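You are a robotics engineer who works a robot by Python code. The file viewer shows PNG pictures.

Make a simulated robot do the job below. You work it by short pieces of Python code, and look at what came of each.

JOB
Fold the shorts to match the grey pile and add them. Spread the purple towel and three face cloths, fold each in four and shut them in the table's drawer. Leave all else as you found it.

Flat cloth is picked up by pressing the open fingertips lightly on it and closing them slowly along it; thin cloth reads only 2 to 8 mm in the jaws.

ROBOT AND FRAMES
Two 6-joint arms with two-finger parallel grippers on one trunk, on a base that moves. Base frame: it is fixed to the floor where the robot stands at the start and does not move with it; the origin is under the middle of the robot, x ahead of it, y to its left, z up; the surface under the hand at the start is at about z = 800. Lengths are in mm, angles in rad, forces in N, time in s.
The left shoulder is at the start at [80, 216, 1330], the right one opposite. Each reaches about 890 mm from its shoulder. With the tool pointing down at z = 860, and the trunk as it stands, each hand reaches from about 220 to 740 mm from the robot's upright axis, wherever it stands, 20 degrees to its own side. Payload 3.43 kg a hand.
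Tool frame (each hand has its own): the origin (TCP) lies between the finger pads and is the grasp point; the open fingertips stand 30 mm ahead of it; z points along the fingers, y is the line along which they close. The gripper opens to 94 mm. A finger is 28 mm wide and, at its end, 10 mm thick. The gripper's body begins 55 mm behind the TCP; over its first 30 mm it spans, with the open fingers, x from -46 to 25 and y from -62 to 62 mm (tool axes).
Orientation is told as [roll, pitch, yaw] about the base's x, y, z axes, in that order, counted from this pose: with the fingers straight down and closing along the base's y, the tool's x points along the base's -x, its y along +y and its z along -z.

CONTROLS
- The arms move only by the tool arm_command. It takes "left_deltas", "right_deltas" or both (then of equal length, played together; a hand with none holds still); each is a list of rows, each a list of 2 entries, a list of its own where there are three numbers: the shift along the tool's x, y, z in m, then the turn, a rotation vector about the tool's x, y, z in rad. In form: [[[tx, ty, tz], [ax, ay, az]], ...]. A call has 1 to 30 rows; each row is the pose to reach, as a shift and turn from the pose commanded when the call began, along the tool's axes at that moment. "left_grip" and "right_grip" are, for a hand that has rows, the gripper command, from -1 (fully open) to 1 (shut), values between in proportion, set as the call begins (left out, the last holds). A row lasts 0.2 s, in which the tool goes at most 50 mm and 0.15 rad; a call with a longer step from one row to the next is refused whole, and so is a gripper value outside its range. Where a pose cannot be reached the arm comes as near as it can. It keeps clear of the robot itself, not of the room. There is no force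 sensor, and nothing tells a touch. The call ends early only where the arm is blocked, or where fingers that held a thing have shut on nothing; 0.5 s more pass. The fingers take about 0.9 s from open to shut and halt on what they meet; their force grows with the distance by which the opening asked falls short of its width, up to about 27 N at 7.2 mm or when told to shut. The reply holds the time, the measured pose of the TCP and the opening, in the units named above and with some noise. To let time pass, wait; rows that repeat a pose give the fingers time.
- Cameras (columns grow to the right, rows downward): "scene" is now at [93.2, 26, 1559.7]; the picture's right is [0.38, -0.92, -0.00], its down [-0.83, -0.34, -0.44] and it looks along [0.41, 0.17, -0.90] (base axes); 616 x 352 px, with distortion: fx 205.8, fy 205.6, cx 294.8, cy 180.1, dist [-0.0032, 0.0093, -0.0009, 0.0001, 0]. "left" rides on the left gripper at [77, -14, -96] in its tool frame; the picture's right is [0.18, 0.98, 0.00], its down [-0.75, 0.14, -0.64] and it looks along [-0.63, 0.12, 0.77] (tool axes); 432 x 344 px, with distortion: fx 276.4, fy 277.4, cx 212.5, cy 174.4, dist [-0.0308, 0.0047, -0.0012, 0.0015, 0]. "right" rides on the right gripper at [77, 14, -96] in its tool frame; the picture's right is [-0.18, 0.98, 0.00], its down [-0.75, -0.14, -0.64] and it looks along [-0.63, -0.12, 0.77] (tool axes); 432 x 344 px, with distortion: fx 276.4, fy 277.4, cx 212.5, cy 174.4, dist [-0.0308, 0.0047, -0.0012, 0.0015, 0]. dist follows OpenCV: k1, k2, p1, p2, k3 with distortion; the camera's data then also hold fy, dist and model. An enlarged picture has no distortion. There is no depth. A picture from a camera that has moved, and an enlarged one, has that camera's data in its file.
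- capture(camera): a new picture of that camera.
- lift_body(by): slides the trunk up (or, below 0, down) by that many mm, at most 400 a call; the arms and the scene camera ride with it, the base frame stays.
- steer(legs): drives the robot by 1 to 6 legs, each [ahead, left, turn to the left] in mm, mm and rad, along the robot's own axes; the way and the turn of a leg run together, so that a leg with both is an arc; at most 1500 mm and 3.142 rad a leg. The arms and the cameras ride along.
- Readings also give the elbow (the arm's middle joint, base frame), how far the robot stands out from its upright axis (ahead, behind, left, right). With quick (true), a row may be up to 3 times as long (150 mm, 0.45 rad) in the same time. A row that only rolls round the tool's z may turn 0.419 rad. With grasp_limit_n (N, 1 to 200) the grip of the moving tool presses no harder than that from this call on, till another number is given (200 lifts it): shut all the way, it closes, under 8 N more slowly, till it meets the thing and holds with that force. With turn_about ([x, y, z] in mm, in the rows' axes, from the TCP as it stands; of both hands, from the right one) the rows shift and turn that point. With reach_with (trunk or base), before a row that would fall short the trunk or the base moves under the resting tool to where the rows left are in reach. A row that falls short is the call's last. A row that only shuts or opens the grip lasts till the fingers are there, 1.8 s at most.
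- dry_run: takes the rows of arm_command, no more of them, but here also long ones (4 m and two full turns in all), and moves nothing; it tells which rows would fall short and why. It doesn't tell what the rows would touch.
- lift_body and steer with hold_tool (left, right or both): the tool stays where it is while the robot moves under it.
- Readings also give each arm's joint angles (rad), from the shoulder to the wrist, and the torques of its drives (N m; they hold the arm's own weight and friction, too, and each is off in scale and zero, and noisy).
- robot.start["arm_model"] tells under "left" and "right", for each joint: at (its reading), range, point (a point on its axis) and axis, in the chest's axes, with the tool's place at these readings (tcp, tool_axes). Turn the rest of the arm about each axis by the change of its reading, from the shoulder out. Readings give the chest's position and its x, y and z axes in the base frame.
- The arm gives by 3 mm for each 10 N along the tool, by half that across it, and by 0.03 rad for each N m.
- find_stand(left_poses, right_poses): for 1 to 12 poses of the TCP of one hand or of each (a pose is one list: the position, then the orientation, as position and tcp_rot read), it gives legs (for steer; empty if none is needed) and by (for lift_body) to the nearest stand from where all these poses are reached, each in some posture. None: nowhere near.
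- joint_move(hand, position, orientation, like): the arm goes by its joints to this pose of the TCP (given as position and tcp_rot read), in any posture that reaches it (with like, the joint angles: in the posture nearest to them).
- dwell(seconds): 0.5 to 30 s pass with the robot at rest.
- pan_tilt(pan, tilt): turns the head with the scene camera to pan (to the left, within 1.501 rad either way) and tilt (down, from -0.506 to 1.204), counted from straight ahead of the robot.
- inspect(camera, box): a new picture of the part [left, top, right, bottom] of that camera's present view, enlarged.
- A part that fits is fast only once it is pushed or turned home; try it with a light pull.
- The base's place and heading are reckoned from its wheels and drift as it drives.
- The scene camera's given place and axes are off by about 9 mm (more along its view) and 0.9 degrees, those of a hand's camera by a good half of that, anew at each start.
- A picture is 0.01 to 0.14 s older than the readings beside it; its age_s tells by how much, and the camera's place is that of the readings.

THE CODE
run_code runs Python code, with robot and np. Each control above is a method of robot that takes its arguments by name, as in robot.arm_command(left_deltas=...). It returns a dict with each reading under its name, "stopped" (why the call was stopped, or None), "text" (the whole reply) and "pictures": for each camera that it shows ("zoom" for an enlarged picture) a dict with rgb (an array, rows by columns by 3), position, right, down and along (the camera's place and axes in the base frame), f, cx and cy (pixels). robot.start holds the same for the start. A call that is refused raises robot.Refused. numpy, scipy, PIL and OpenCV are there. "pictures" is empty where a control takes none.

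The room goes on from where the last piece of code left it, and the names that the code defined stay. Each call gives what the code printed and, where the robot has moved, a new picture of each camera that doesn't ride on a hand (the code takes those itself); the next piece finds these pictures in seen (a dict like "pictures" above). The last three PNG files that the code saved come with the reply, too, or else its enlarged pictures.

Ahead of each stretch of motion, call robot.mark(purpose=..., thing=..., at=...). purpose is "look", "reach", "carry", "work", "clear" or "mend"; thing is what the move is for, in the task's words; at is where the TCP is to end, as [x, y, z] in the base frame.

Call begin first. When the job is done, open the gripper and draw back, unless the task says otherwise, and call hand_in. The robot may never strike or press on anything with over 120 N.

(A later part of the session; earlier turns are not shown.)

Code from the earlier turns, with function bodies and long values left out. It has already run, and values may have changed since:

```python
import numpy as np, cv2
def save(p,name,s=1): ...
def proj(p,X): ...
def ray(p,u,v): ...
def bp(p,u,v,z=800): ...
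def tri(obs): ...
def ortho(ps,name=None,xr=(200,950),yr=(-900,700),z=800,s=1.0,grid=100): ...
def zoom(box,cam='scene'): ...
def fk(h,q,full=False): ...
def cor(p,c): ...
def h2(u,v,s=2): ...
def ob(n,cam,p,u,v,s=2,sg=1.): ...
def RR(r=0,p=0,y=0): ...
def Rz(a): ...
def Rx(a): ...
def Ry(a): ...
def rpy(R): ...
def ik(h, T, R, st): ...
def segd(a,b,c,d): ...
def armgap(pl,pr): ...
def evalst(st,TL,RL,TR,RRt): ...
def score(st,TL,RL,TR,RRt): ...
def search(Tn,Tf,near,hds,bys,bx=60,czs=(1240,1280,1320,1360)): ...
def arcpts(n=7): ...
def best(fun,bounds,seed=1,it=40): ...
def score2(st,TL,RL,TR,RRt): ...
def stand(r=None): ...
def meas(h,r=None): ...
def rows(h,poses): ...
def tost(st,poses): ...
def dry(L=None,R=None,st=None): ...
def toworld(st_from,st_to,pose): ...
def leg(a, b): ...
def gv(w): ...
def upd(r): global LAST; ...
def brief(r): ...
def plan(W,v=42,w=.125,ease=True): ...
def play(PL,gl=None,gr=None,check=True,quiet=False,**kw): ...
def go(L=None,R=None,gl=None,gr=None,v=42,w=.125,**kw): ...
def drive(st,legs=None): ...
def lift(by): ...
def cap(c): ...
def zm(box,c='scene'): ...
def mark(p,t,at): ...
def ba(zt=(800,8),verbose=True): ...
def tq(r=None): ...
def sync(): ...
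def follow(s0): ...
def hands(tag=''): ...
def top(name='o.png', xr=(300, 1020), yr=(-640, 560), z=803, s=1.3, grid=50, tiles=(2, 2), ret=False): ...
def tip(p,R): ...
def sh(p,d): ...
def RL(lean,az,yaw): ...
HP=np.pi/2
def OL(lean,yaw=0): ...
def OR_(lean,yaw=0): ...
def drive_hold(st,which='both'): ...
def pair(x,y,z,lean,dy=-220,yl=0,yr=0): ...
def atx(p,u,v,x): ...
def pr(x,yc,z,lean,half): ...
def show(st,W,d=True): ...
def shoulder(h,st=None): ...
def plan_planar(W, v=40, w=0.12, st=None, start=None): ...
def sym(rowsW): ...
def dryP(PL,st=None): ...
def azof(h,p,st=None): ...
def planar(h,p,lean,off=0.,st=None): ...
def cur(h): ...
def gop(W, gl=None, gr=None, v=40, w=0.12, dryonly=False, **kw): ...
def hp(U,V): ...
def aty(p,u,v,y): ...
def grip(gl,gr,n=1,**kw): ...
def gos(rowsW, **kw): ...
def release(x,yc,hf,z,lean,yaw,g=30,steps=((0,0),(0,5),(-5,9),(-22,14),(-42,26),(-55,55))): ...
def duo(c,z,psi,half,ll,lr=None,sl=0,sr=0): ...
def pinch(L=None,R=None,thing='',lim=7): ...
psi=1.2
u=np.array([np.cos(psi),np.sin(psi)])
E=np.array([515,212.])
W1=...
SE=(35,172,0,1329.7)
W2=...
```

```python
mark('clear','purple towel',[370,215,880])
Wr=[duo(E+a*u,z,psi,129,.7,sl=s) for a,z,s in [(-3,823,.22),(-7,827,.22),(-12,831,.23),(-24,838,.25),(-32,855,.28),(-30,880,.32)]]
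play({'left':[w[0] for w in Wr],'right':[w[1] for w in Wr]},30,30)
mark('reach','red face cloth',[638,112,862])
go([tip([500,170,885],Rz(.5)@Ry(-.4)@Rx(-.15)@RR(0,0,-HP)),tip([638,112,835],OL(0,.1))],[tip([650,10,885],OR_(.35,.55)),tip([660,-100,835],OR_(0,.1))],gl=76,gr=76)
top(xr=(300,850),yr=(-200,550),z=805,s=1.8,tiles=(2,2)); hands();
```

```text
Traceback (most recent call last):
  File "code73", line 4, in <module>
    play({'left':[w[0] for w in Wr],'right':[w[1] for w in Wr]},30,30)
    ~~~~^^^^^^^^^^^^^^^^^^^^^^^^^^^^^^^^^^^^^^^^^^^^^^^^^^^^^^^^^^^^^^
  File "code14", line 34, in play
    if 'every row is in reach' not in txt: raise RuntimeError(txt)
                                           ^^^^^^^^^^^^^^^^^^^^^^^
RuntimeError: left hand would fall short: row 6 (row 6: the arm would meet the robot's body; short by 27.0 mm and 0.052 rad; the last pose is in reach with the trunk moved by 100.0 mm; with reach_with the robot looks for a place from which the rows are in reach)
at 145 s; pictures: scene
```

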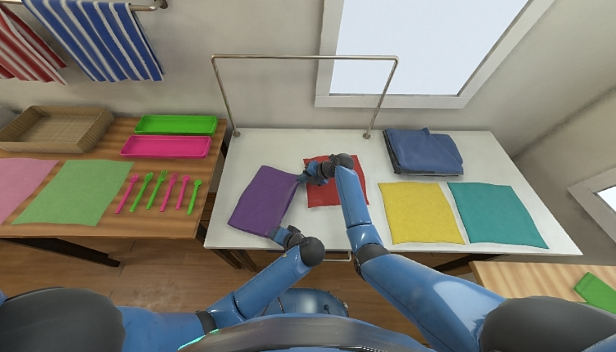

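```python
mark('clear','purple towel',[372,215,875])
play({'left':[w[0] for w in Wr[:5]],'right':[w[1] for w in Wr[:5]]},30,30)
mark('reach','red face cloth',[638,112,862])
go([tip([440,205,875],Rz(.9)@Ry(-.55)@Rx(-.25)@RR(0,0,-HP)),tip([540,160,875],Rz(.45)@Ry(-.3)@Rx(-.1)@RR(0,0,-HP)),tip([638,112,835],OL(0,.1))],[tip([640,75,880],OR_(.55,.9)),tip([650,-10,875],OR_(.3,.5)),tip([660,-100,835],OR_(0,.1))],gl=76,gr=76)
top(xr=(300,850),yr=(-200,550),z=805,s=1.8,tiles=(2,2)); hands();
```

```text
t=147.6 l [368.1 216.4 874.9] rpy[ 0.72 -0.21 -0.55] w30.2 err[-1.1  1.3 -1.4] | r [616.2 117.5 877.8] rpy[-0.7   0.    2.77] w30.1 err[-0.7 -0.5  0.6] |  stand [3.5200e+01 1.7200e+02 2.0000e-03 1.3297e+03] 
t=150.6 l [637.1 114.  862.3] rpy[-0.   -0.   -1.47] w75.6 err[-0.9  2.  -1.7] | r [ 658.6 -100.4  864.7] rpy[ 0.   -0.    1.67] w76.0 err[-1.4 -0.4  0.7] |  stand [3.4900e+01 1.7210e+02 2.0000e-03 1.3297e+03]
at 151 s; pictures: scene, o.png, h.png
```

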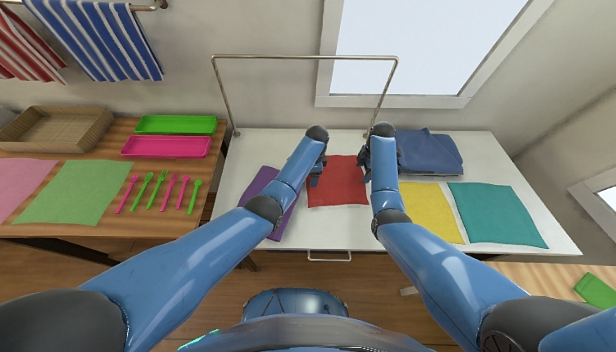

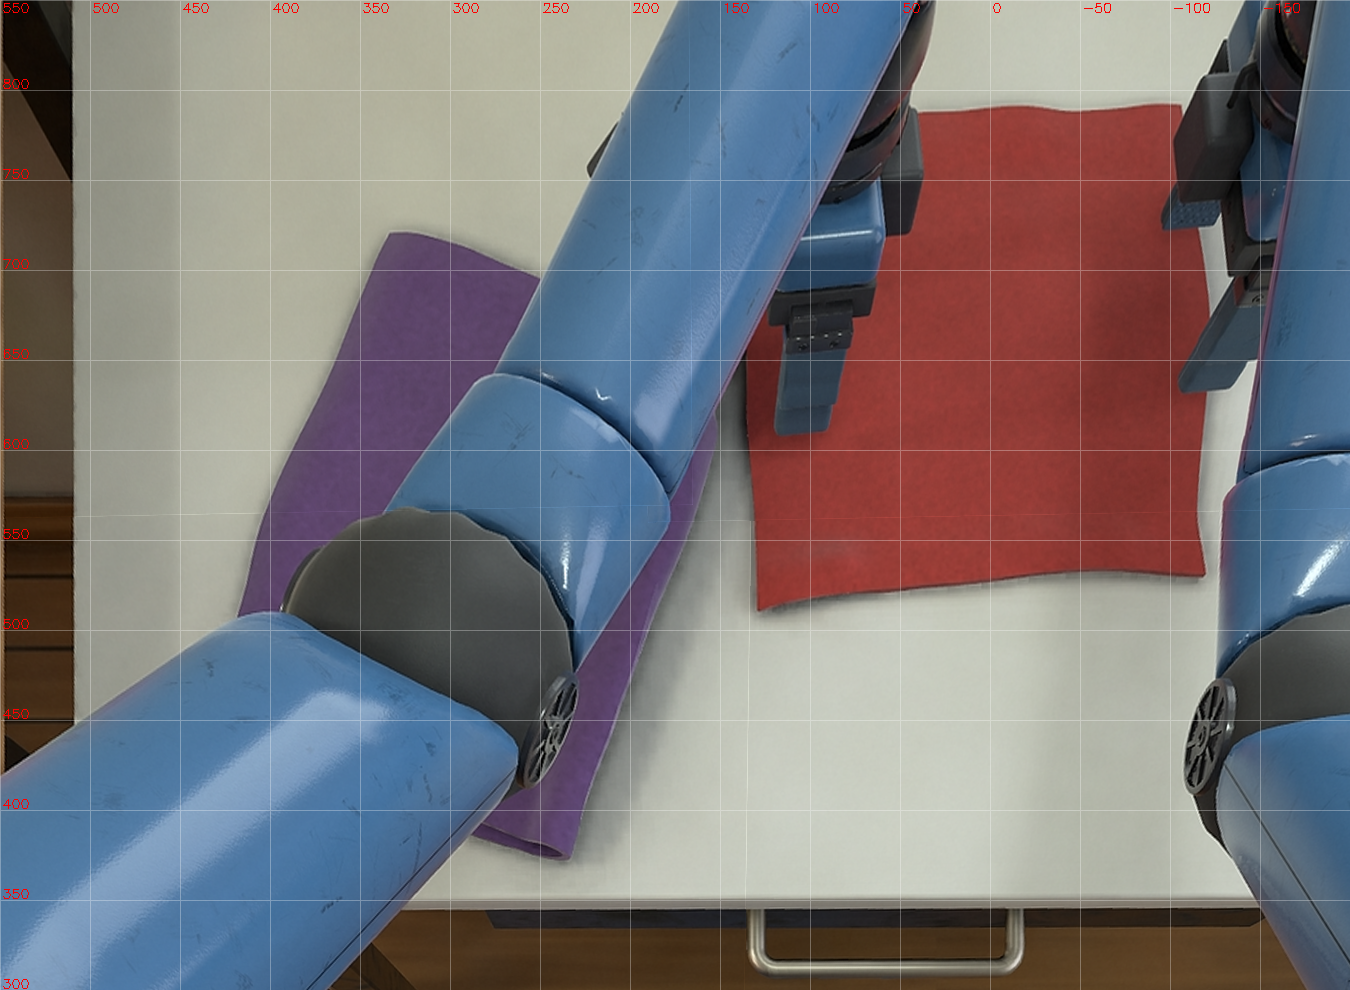

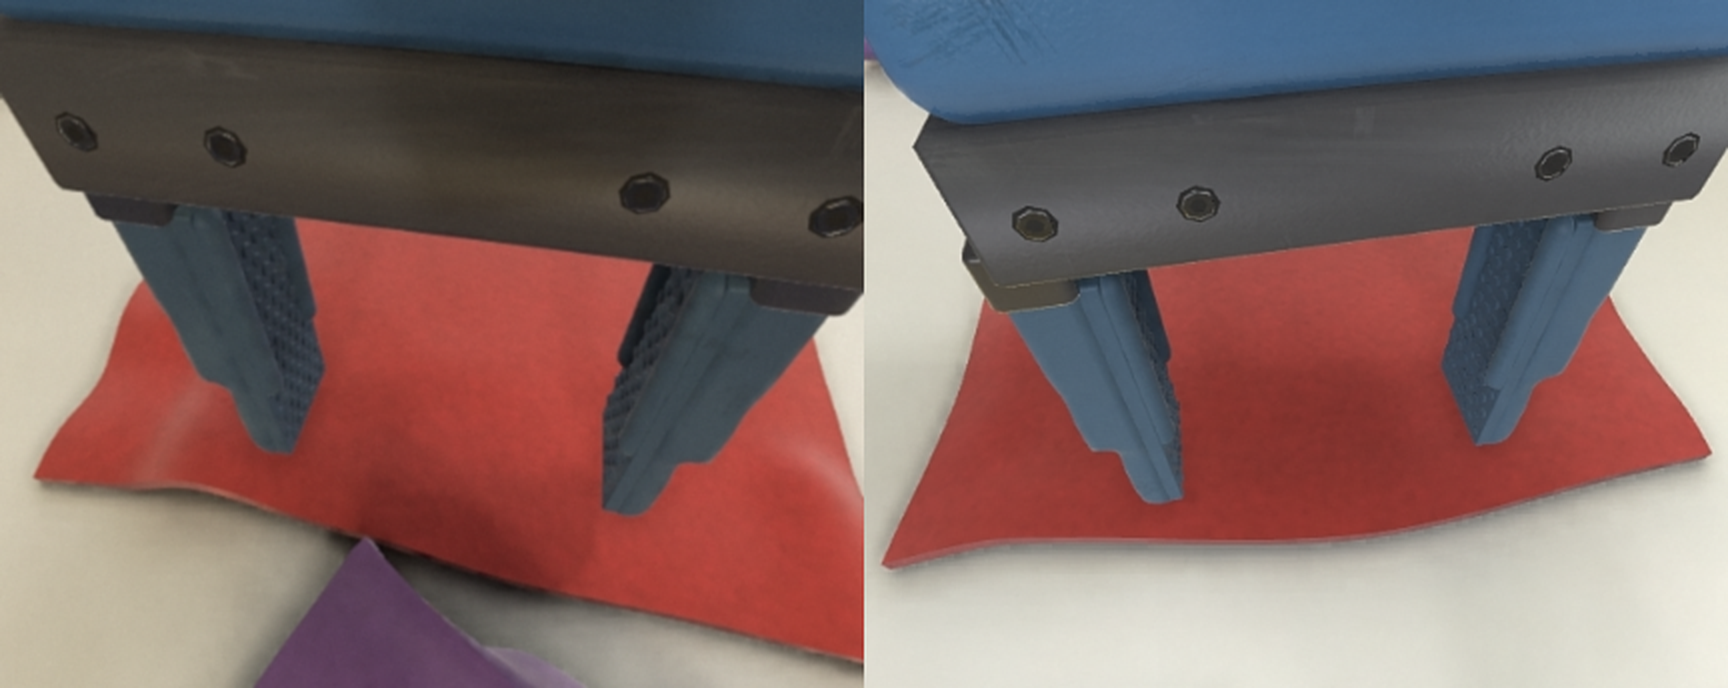

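```python
sync()
def pinch(L=None,R=None,thing='',n=1):
    at=(L or R)[0]
    mark('reach',thing,at); go([L] if L else None,[R] if R else None,v=16)
    mark('work',thing,at); grip(0 if L else None,0 if R else None,n=n,grasp_limit_n=7); hands('a')
    grip(0 if L else None,0 if R else None,n=1,grasp_limit_n=200)
pinch(([638,112,831.5],OL(0,.1)),([660,-98,831.5],OR_(0,.1)),'red face cloth'); hands();
```

```text
t=151.8 l [637.7 112.3 834. ] rpy[ 0.   -0.   -1.47] w75.6 err[-0.3  0.3  2.5] | r [659.7 -98.3 834.3] rpy[-0.    0.01  1.67] w76.0 err[-0.3 -0.3  2.8] |  stand [3.3400e+01 1.7240e+02 2.0000e-03 1.3299e+03] 
t=157.3 l [638.3 111.7 833.9] rpy[ 0.01  0.   -1.47] w9.7 err[ 0.3 -0.3  2.4] | r [659.7 -98.1 834.2] rpy[-0.01  0.01  1.67] w9.7 err[-0.3 -0.1  2.7] |  stand [3.3800e+01 1.7200e+02 2.0000e-03 1.3297e+03] 
t=158.1 l [638.5 111.7 833.7] rpy[-0.    0.   -1.47] w7.8 err[ 0.5 -0.3  2.2] | r [660.2 -98.  834.2] rpy[-0.    0.01  1.67] w7.8 err[0.2 0.  2.7] |  stand [3.4100e+01 1.7220e+02 2.0000e-03 1.3297e+03]
at 158 s; pictures: scene, ha.png, h.png
```

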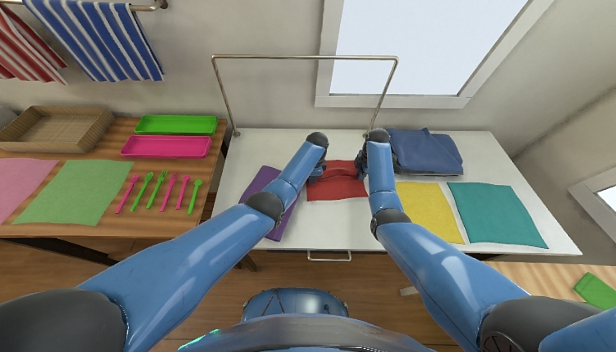

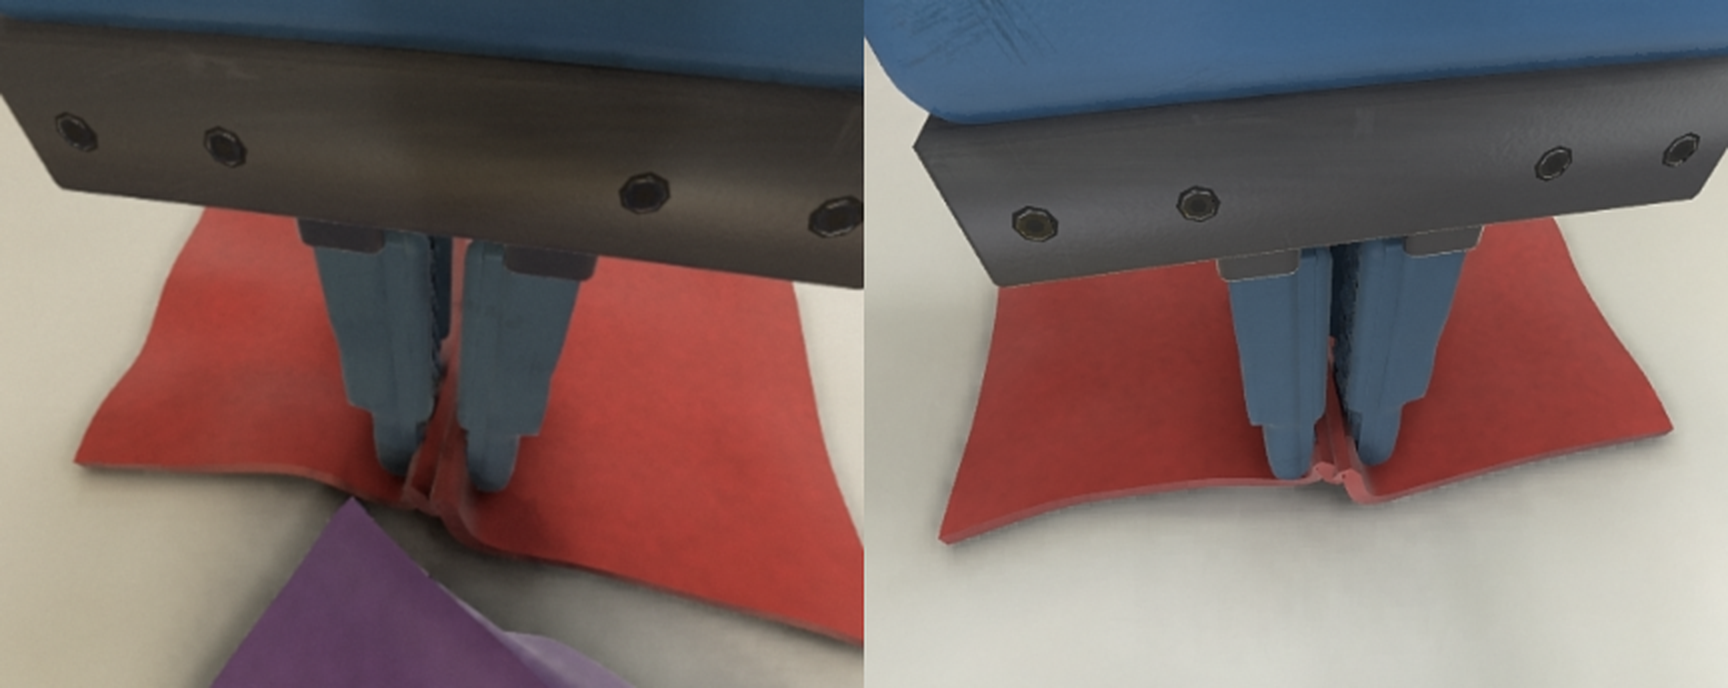

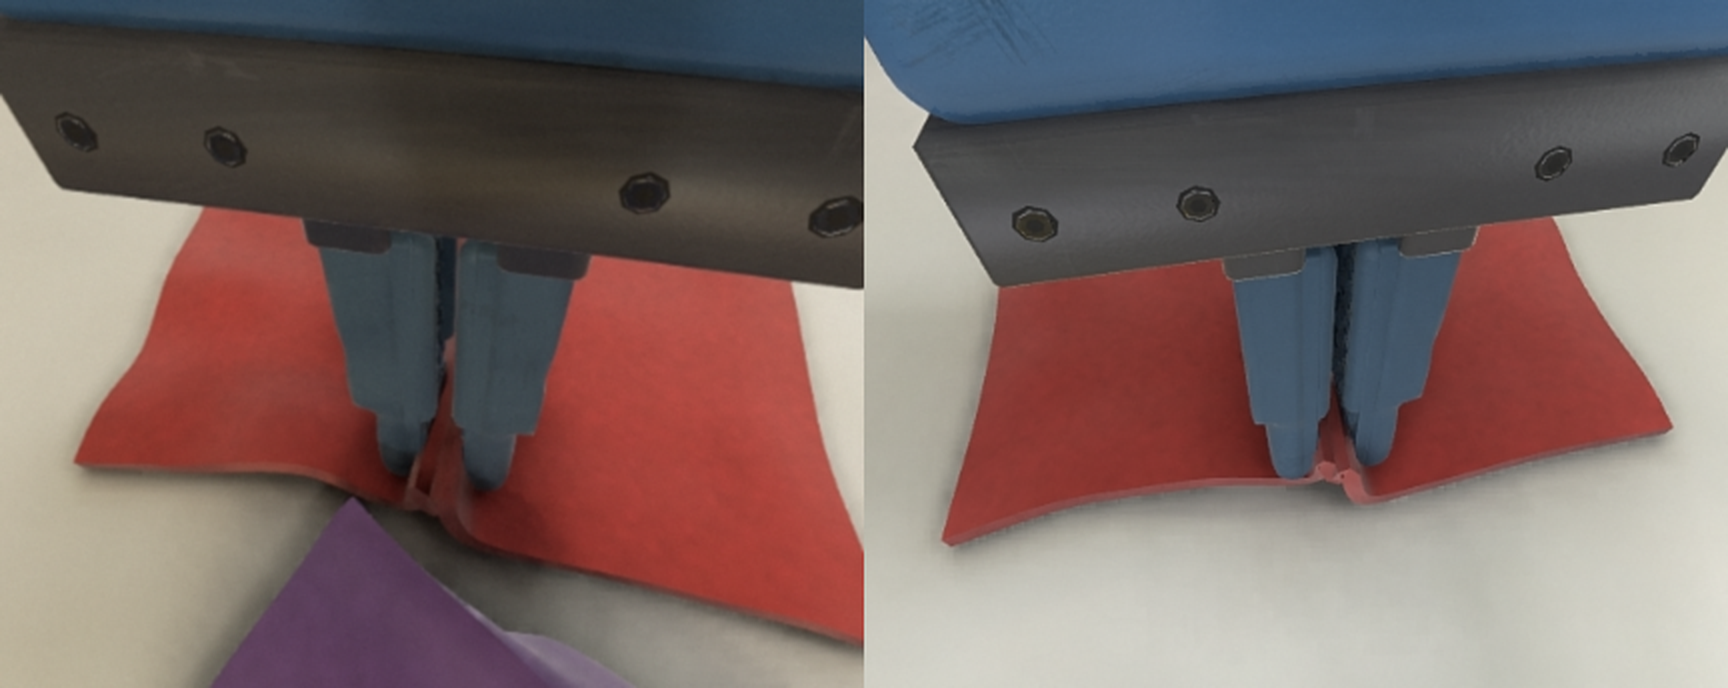

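```python
W=[duo((649,7),835,.1,106,0),duo((645,2),915,.06,106,.4,sl=.05),duo((612,-8),905,0,106,.6,sl=.1),duo((585,-10),885,0,106,.7,sl=.15),duo((540,-10),845,0,107,.78,sl=.2),duo((508,-10),823,0,107,.8,sl=.22)]
mark('work','red face cloth',W[-1][0][0])
go([w[0] for w in W],[w[1] for w in W],v=24)
hands(); top(xr=(350,850),yr=(-250,350),z=808,s=1.8,tiles=(1,1))
```

```text
t=161.5 l [487.6 103.2 843.1] rpy[ 0.81 -0.15 -1.73] w7.7 err[-0.1 -0.1  0.4] | r [ 486.5 -116.7  843. ] rpy[-0.8   0.    1.57] w7.7 err[-0.7  0.3 -0.2] |  stand [3.4900e+01 1.7200e+02 2.0000e-03 1.3297e+03]
at 162 s; pictures: scene, h.png, o.png
```

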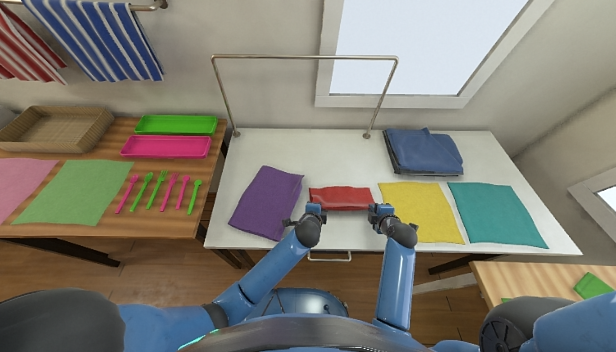

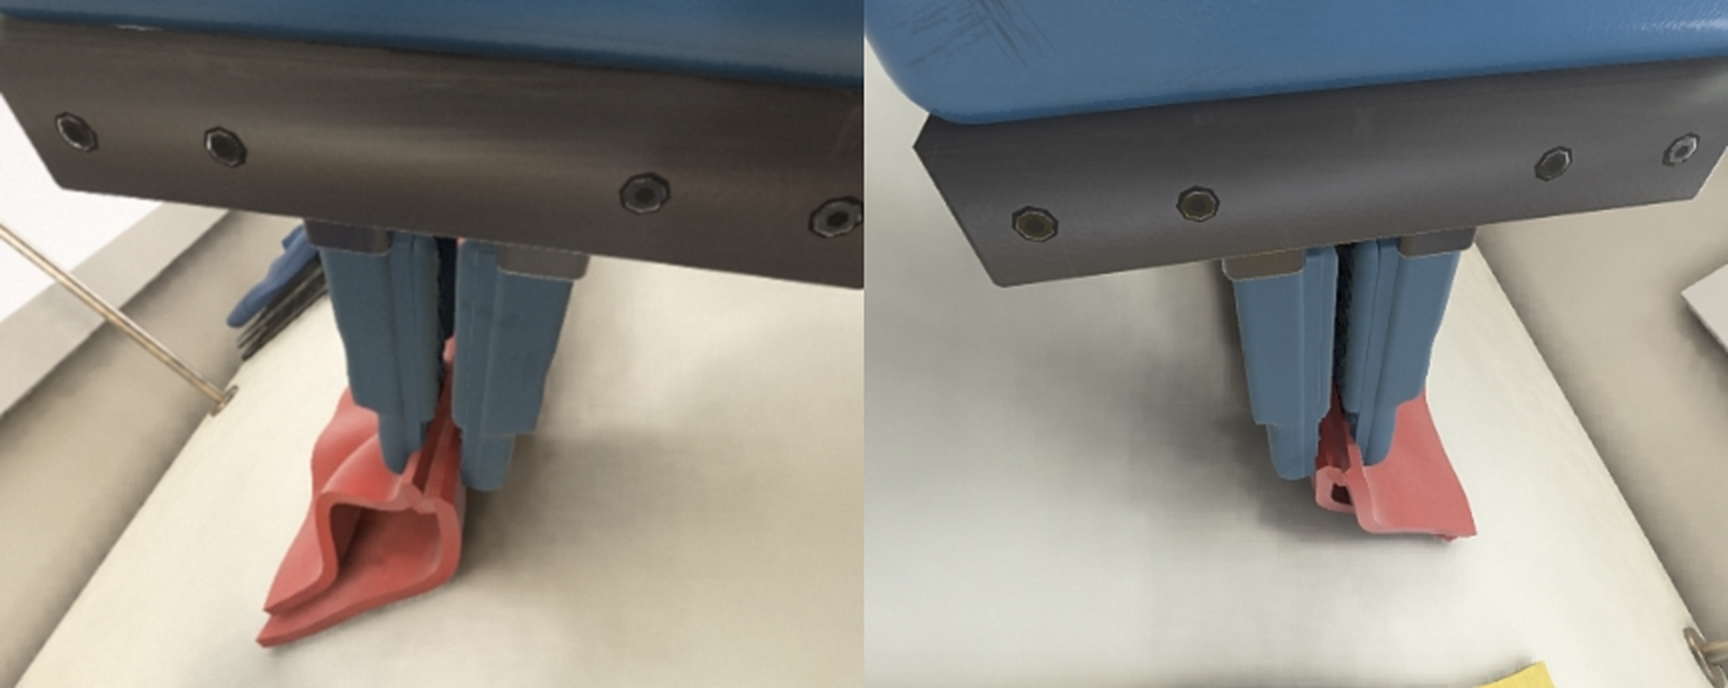

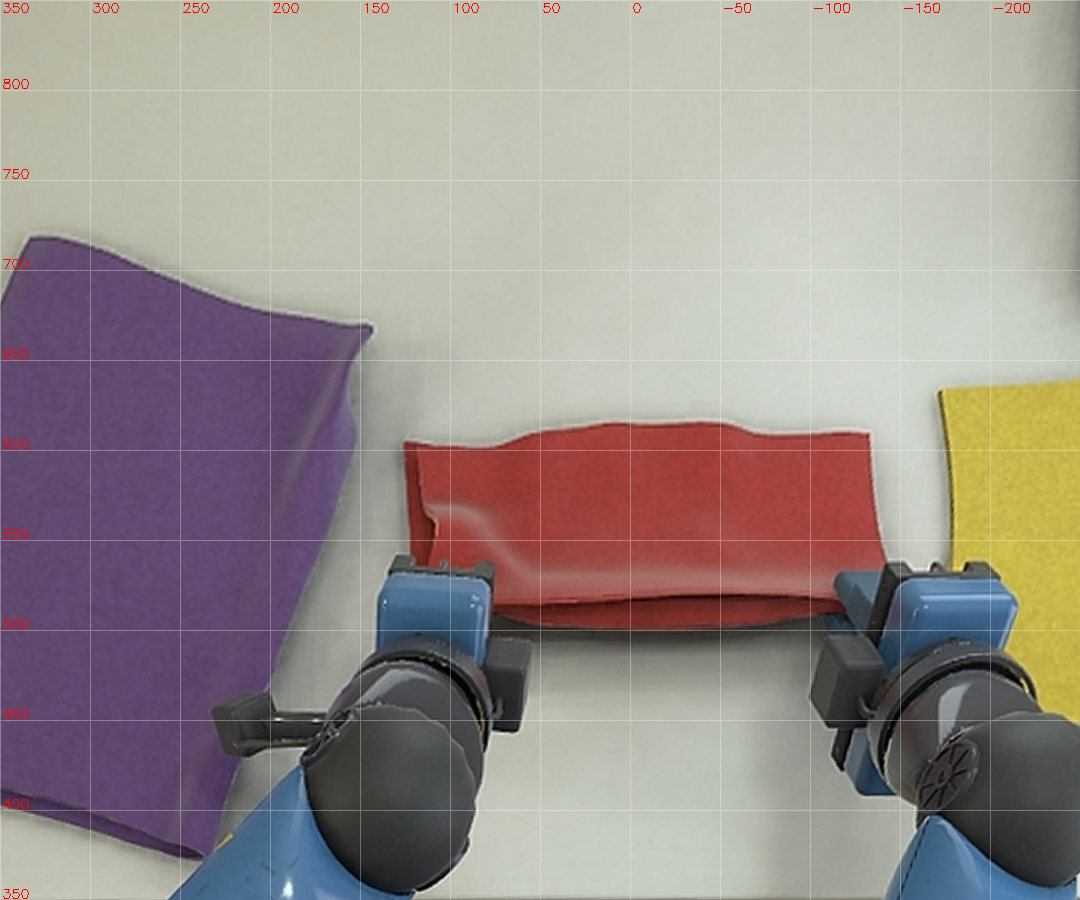

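```python
Wr=[duo((508+a,-10),z,0,107,.8,sl=.22) for a,z in [(-3,824),(-8,828),(-14,832),(-26,838),(-40,852),(-45,880)]]
mark('clear','red face cloth',Wr[-1][0][0])
play({'left':[w[0] for w in Wr],'right':[w[1] for w in Wr]},34,34)
hands(); top(xr=(350,850),yr=(-250,450),z=808,s=1.8,tiles=(1,2))
```

```text
Traceback (most recent call last):
  File "code77", line 4, in <module>
    play({'left':[w[0] for w in Wr],'right':[w[1] for w in Wr]},34,34)
    ~~~~^^^^^^^^^^^^^^^^^^^^^^^^^^^^^^^^^^^^^^^^^^^^^^^^^^^^^^^^^^^^^^
  File "code14", line 34, in play
    if 'every row is in reach' not in txt: raise RuntimeError(txt)
                                           ^^^^^^^^^^^^^^^^^^^^^^^
RuntimeError: right hand would fall short: row 5, 6 (row 5: the arm would meet the robot's body; short by 5.0 mm and 0.0 rad; the last pose is in reach with the trunk moved by -50.0 mm; with reach_with the robot looks for a place from which the rows are in reach)
at 162 s; pictures: scene
```

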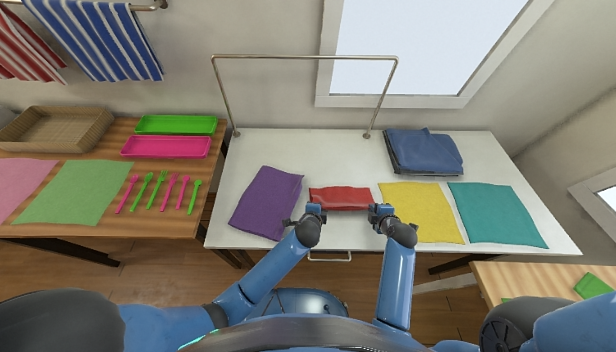

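```python
Wr=[duo((508+a,-10),z,0,107,l,sl=.22) for a,z,l in [(-3,824,.8),(-8,828,.8),(-14,832,.8),(-26,838,.76),(-38,852,.66),(-40,878,.54)]]
mark('clear','red face cloth',Wr[-1][0][0])
play({'left':[w[0] for w in Wr],'right':[w[1] for w in Wr]},34,34)
hands(); top(xr=(350,850),yr=(-250,450),z=808,s=1.8,tiles=(1,2))
```

```text
t=163.3 l [454.4 102.2 902.1] rpy[ 0.55 -0.18 -1.69] w33.7 err[ 1.  -1.1 -0.2] | r [ 453.8 -117.1  902.4] rpy[-0.54  0.    1.57] w33.7 err[ 0.7 -0.1 -0.5] |  stand [3.6600e+01 1.7130e+02 2.0000e-03 1.3296e+03]
at 163 s; pictures: scene, h.png, o.png
```

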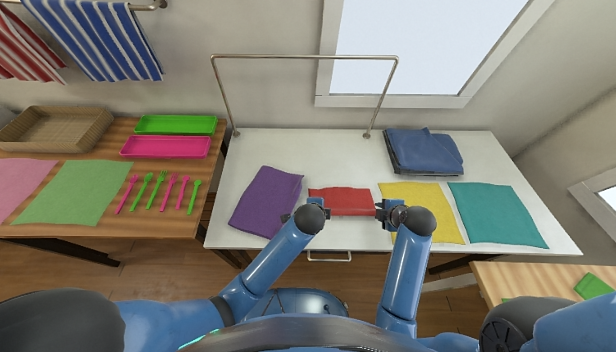

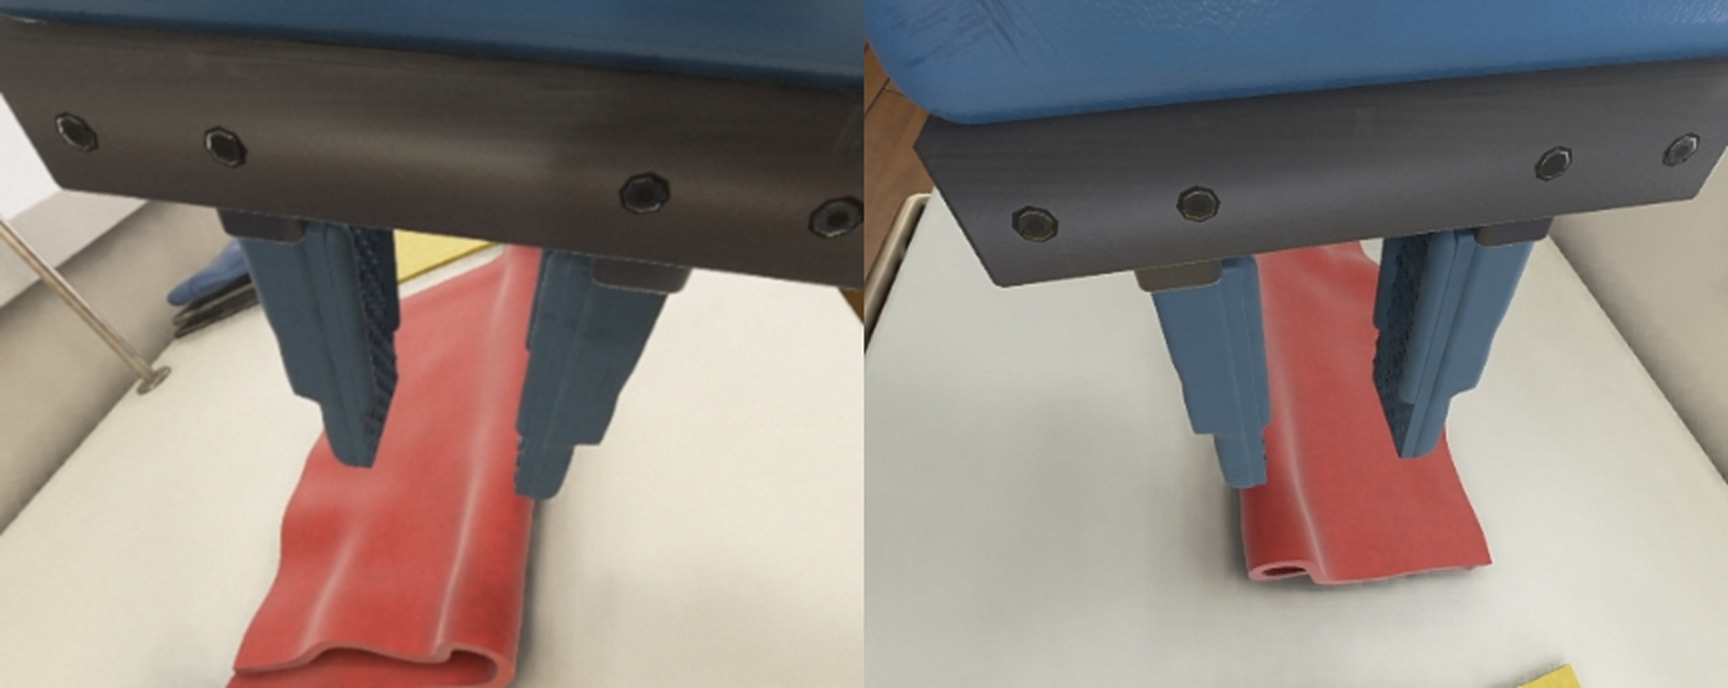

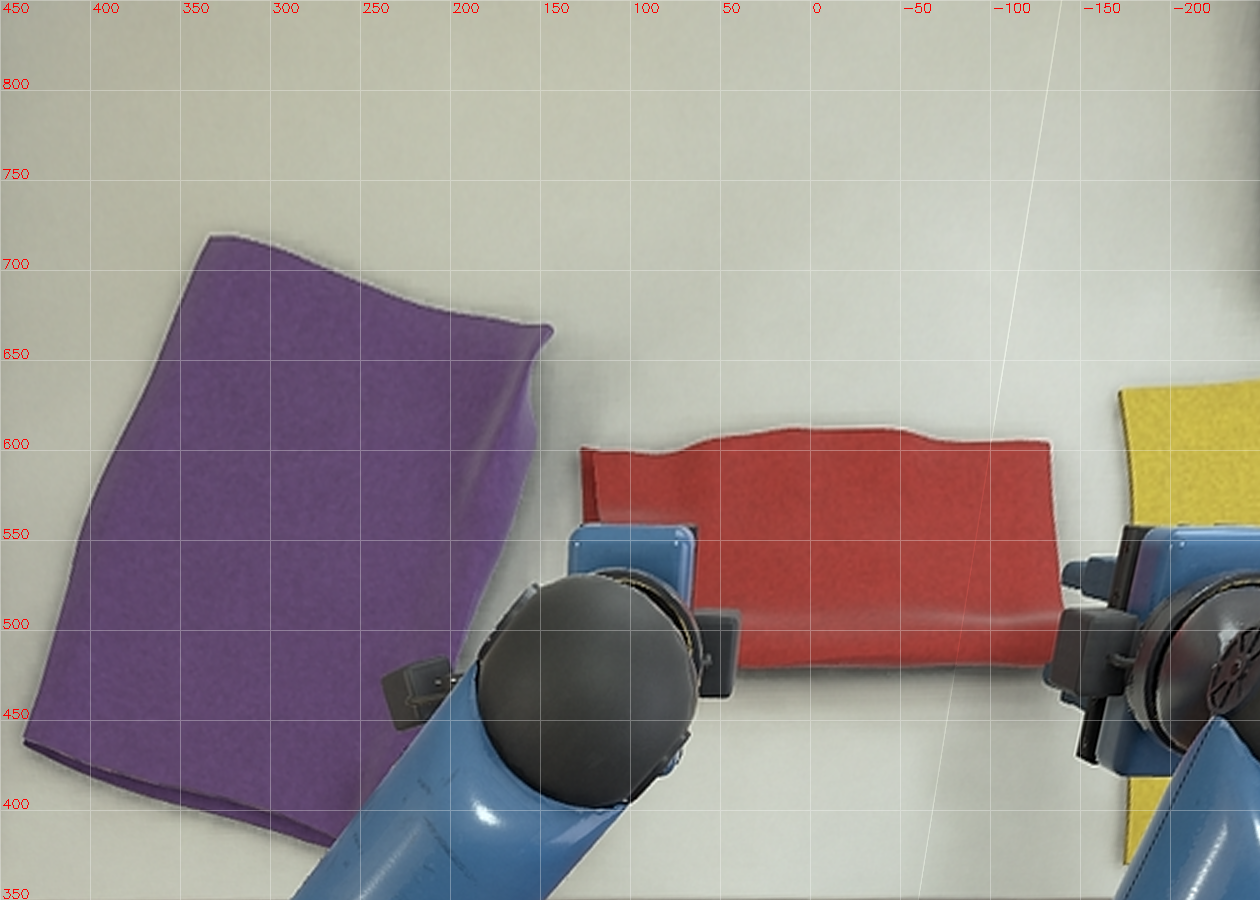

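```python
SF=(60,-155,-.42,1329.7)
show(SF,[duo((505,-602),835,0,114,0),duo((505,-602),803,0,114,0),duo((520,-590),915,-.3,114,.45),duo((450,-560),823,-.5,114,.75),duo((505,-311),835,0,114,0),duo((505,-311),803,0,114,0),duo((560,-320),915,-.1,114,.5),duo((510,-310),823,-.2,114,.75)])
mark('reach','teal face cloth',[430,-400,900])
drive(SF)
top(xr=(300,800),yr=(-850,-100),z=804,s=1.8,tiles=(1,2))
```

```text
[ 505. -488.  835.] [0.32, 0.3, 54.51, 59.69, 72.47, 1062.55]
    [ 505. -488.  803.] [0.42, 0.4, 40.6, 45.66, 72.75, 1063.52]
    [ 554. -481.  915.] [0.36, 0.33, 127.92, 192.99, 98.0, 999.17]
    [ 505. -460.  823.] [0.83, 0.61, 147.64, 240.59, 98.0, 966.65]
    [ 505. -197.  835.] [0.0, 0.1, 246.46, 153.51, 98.0, 968.66]
    [ 505. -197.  803.] [0.1, 0.19, 226.67, 137.07, 98.0, 967.63]
    [ 571. -207.  915.] [0.25, 0.37, 305.92, 237.81, 98.0, 967.12]
    [ 533. -198.  823.] [0.48, 0.6, 274.38, 242.94, 98.0, 966.96]
every row is in reach
t=166.1 l [ 405.9 -396.1  902.1] rpy[ 0.55 -0.19 -2.12] w33.7 err[ 1.2 -1.1 -0.2] | r [ 312.4 -595.3  902.8] rpy[-0.54  0.    1.13] w33.7 err[ 1.3 -0.8 -0.1] |  stand [ 5.5800e+01 -1.5700e+02 -4.3500e-01  1.3296e+03]
at 166 s; pictures: scene, o.png
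```

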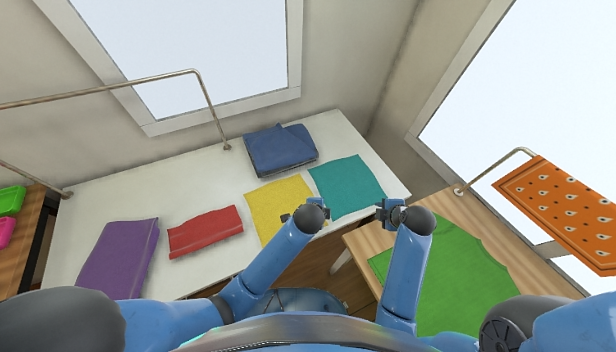

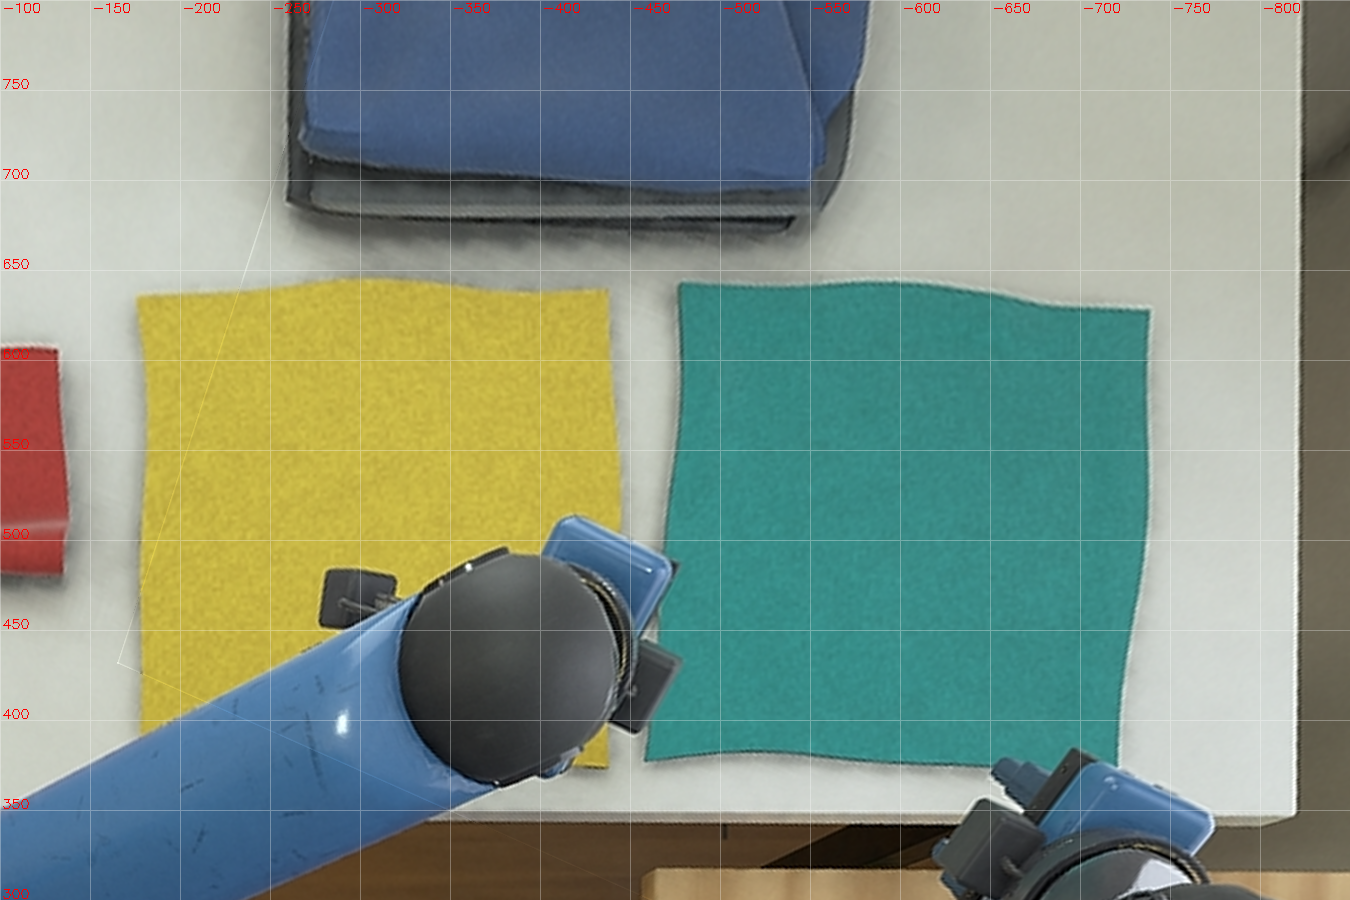

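```python
sync()
def pinch2(L,R,thing,g):
    mark('reach',thing,L[0])
    go([sh(L,(0,0,26)),L],[sh(R,(0,0,26)),R],gl=g,gr=g,v=34)
    mark('work',thing,L[0]); grip(0,0,n=1,grasp_limit_n=7)
pinch2(([511,-493,831.5],OL(0,-.07)),([496,-712,831.5],OR_(0,-.07)),'teal face cloth',42); hands();
```

```text
t=168.5 l [ 511.  -492.4  833.9] rpy[ 0.   -0.   -1.64] w41.6 err[0.  0.6 2.4] | r [ 496.3 -711.4  834.3] rpy[-0.    0.01  1.5 ] w41.6 err[0.3 0.6 2.8] |  stand [ 5.4600e+01 -1.5530e+02 -4.3500e-01  1.3298e+03] 
t=171.6 l [ 510.6 -492.6  833.9] rpy[ 0.   -0.   -1.64] w5.0 err[-0.4  0.4  2.4] | r [ 496.1 -711.4  834.4] rpy[-0.    0.    1.51] w5.6 err[0.1 0.6 2.9] |  stand [ 5.4600e+01 -1.5530e+02 -4.3500e-01  1.3297e+03]
at 172 s; pictures: scene, h.png
```

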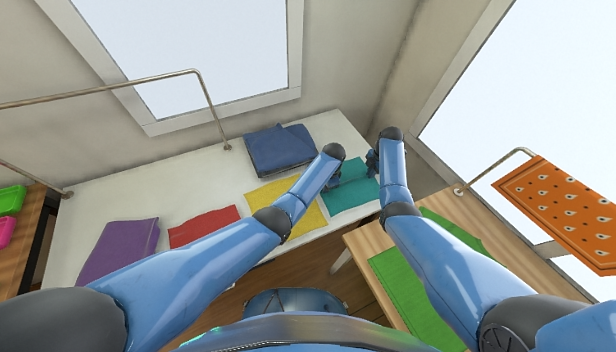

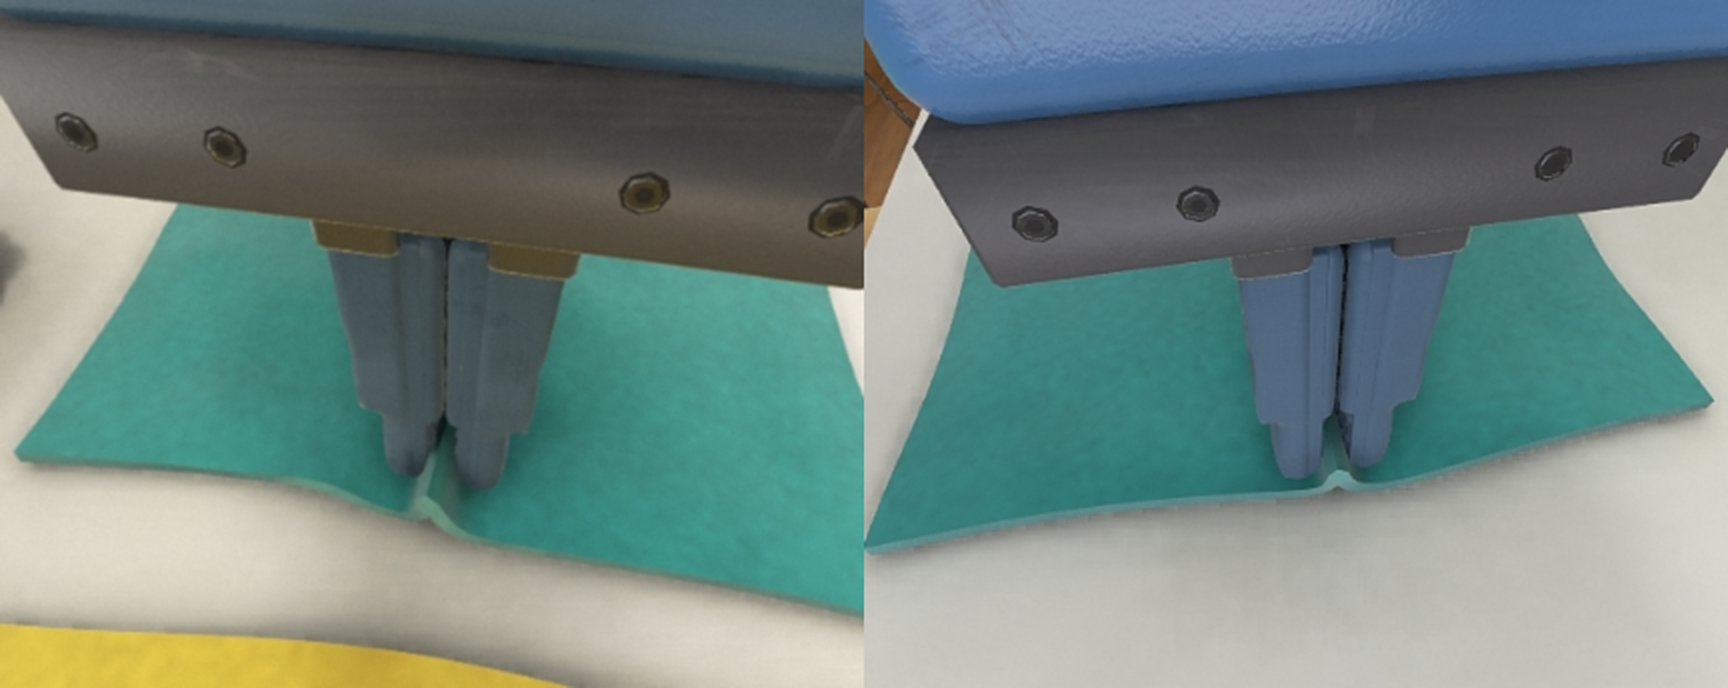

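```python
psi=-.45; u=np.array([np.cos(psi),np.sin(psi)]); E=np.array([455,-588.])
W=[duo((503,-602),830,-.07,110,0),duo((520,-615),900,-.15,110,.25),duo(E+150*u,935,psi,110,.55),duo(E+118*u,912,psi,110,.65),duo(E+85*u,887,psi,110,.72),duo(E+30*u,840,psi,111,.78),duo(E,821,psi,111,.8)]
mark('work','teal face cloth',W[-1][0][0])
go([w[0] for w in W],[w[1] for w in W],gl=0,gr=0,v=26,grasp_limit_n=200)
hands(); top(xr=(300,750),yr=(-850,-350),z=808,s=1.8,tiles=(1,1))
```

```text
t=175.7 l [ 484.2 -478.2  840.6] rpy[ 0.8  -0.   -2.02] w4.6 err[-0.3  0.8 -0.6] | r [ 387.7 -678.1  841.4] rpy[-0.8  -0.    1.12] w4.3 err[-0.3  0.8  0.2] |  stand [ 5.5800e+01 -1.5660e+02 -4.3500e-01  1.3297e+03]
at 177 s; pictures: scene, h.png, o.png
```

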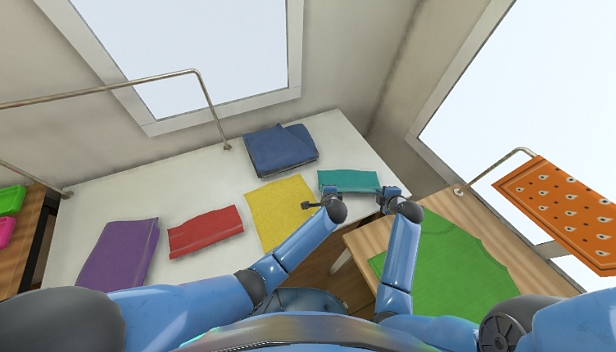

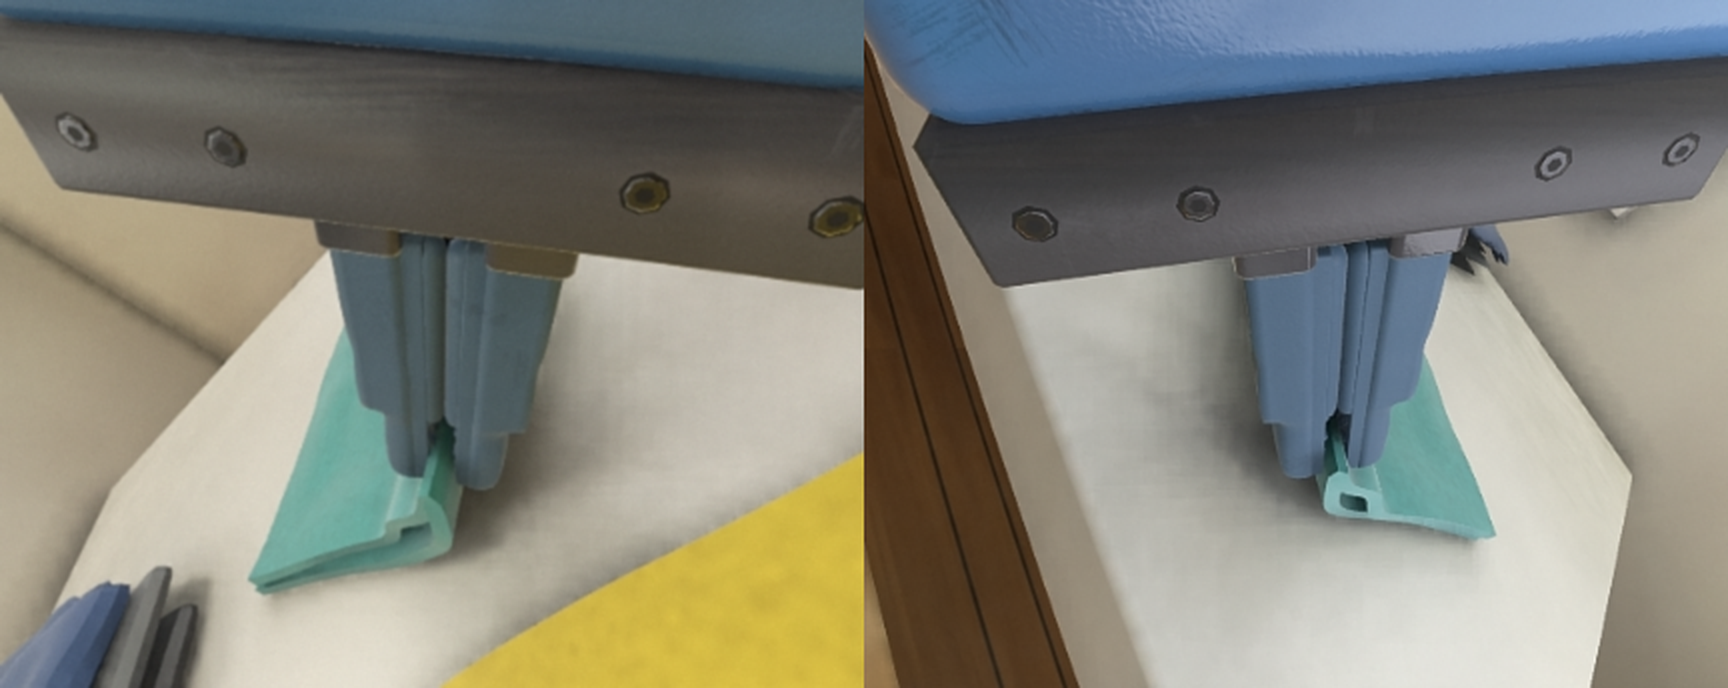

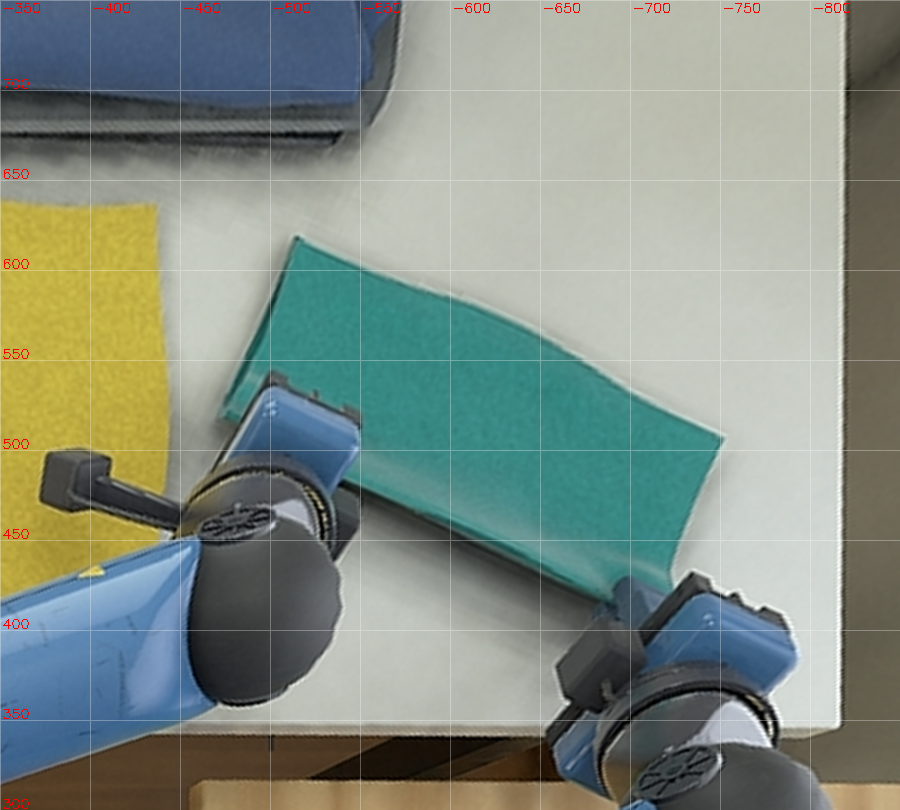

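```python
Wr=[duo(E+a*u,z,psi,111,l) for a,z,l in [(-3,822,.8),(-8,826,.8),(-14,830,.8),(-26,837,.76),(-36,852,.68)]]
mark('clear','teal face cloth',Wr[-1][0][0])
play({'left':[w[0] for w in Wr],'right':[w[1] for w in Wr]},34,34)
L=([503,-200,831.5],OL(0,0)); R=([506,-420,831.5],OR_(0,0))
m=duo((470,-440),868,-.25,111,.42,sl=.1); h=duo((504,-310),828,0,110,.06,sl=.08)
mark('reach','yellow face cloth',L[0])
go([m[0],h[0],L],[m[1],h[1],R],gl=42,gr=42,v=36)
mark('work','yellow face cloth',L[0]); grip(0,0,n=1,grasp_limit_n=7)
hands(); top(xr=(300,750),yr=(-850,-100),z=806,s=1.8,tiles=(1,2))
```

```text
t=178.7 l [ 454.1 -463.9  875.1] rpy[ 0.68  0.   -2.02] w33.6 err[-0.3  0.6  0.6] | r [ 358.  -663.7  874.7] rpy[-0.68  0.    1.12] w34.4 err[0.1 0.7 0.2] |  stand [ 5.6000e+01 -1.5650e+02 -4.3500e-01  1.3296e+03] 
t=181.3 l [ 502.4 -198.8  833.9] rpy[ 0.   -0.   -1.57] w41.6 err[-0.6  1.2  2.4] | r [ 505.9 -418.5  834.1] rpy[0.   0.   1.57] w42.3 err[-0.1  1.5  2.6] |  stand [ 5.4300e+01 -1.5580e+02 -4.3500e-01  1.3299e+03] 
t=184.9 l [ 502.8 -199.5  833.7] rpy[ 0.    0.   -1.57] w5.7 err[-0.2  0.5  2.2] | r [ 506.  -418.8  834. ] rpy[0.   0.   1.57] w6.4 err[0.  1.2 2.5] |  stand [ 5.4700e+01 -1.5600e+02 -4.3500e-01  1.3297e+03]
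at 185 s; pictures: scene, h.png, o.png
```

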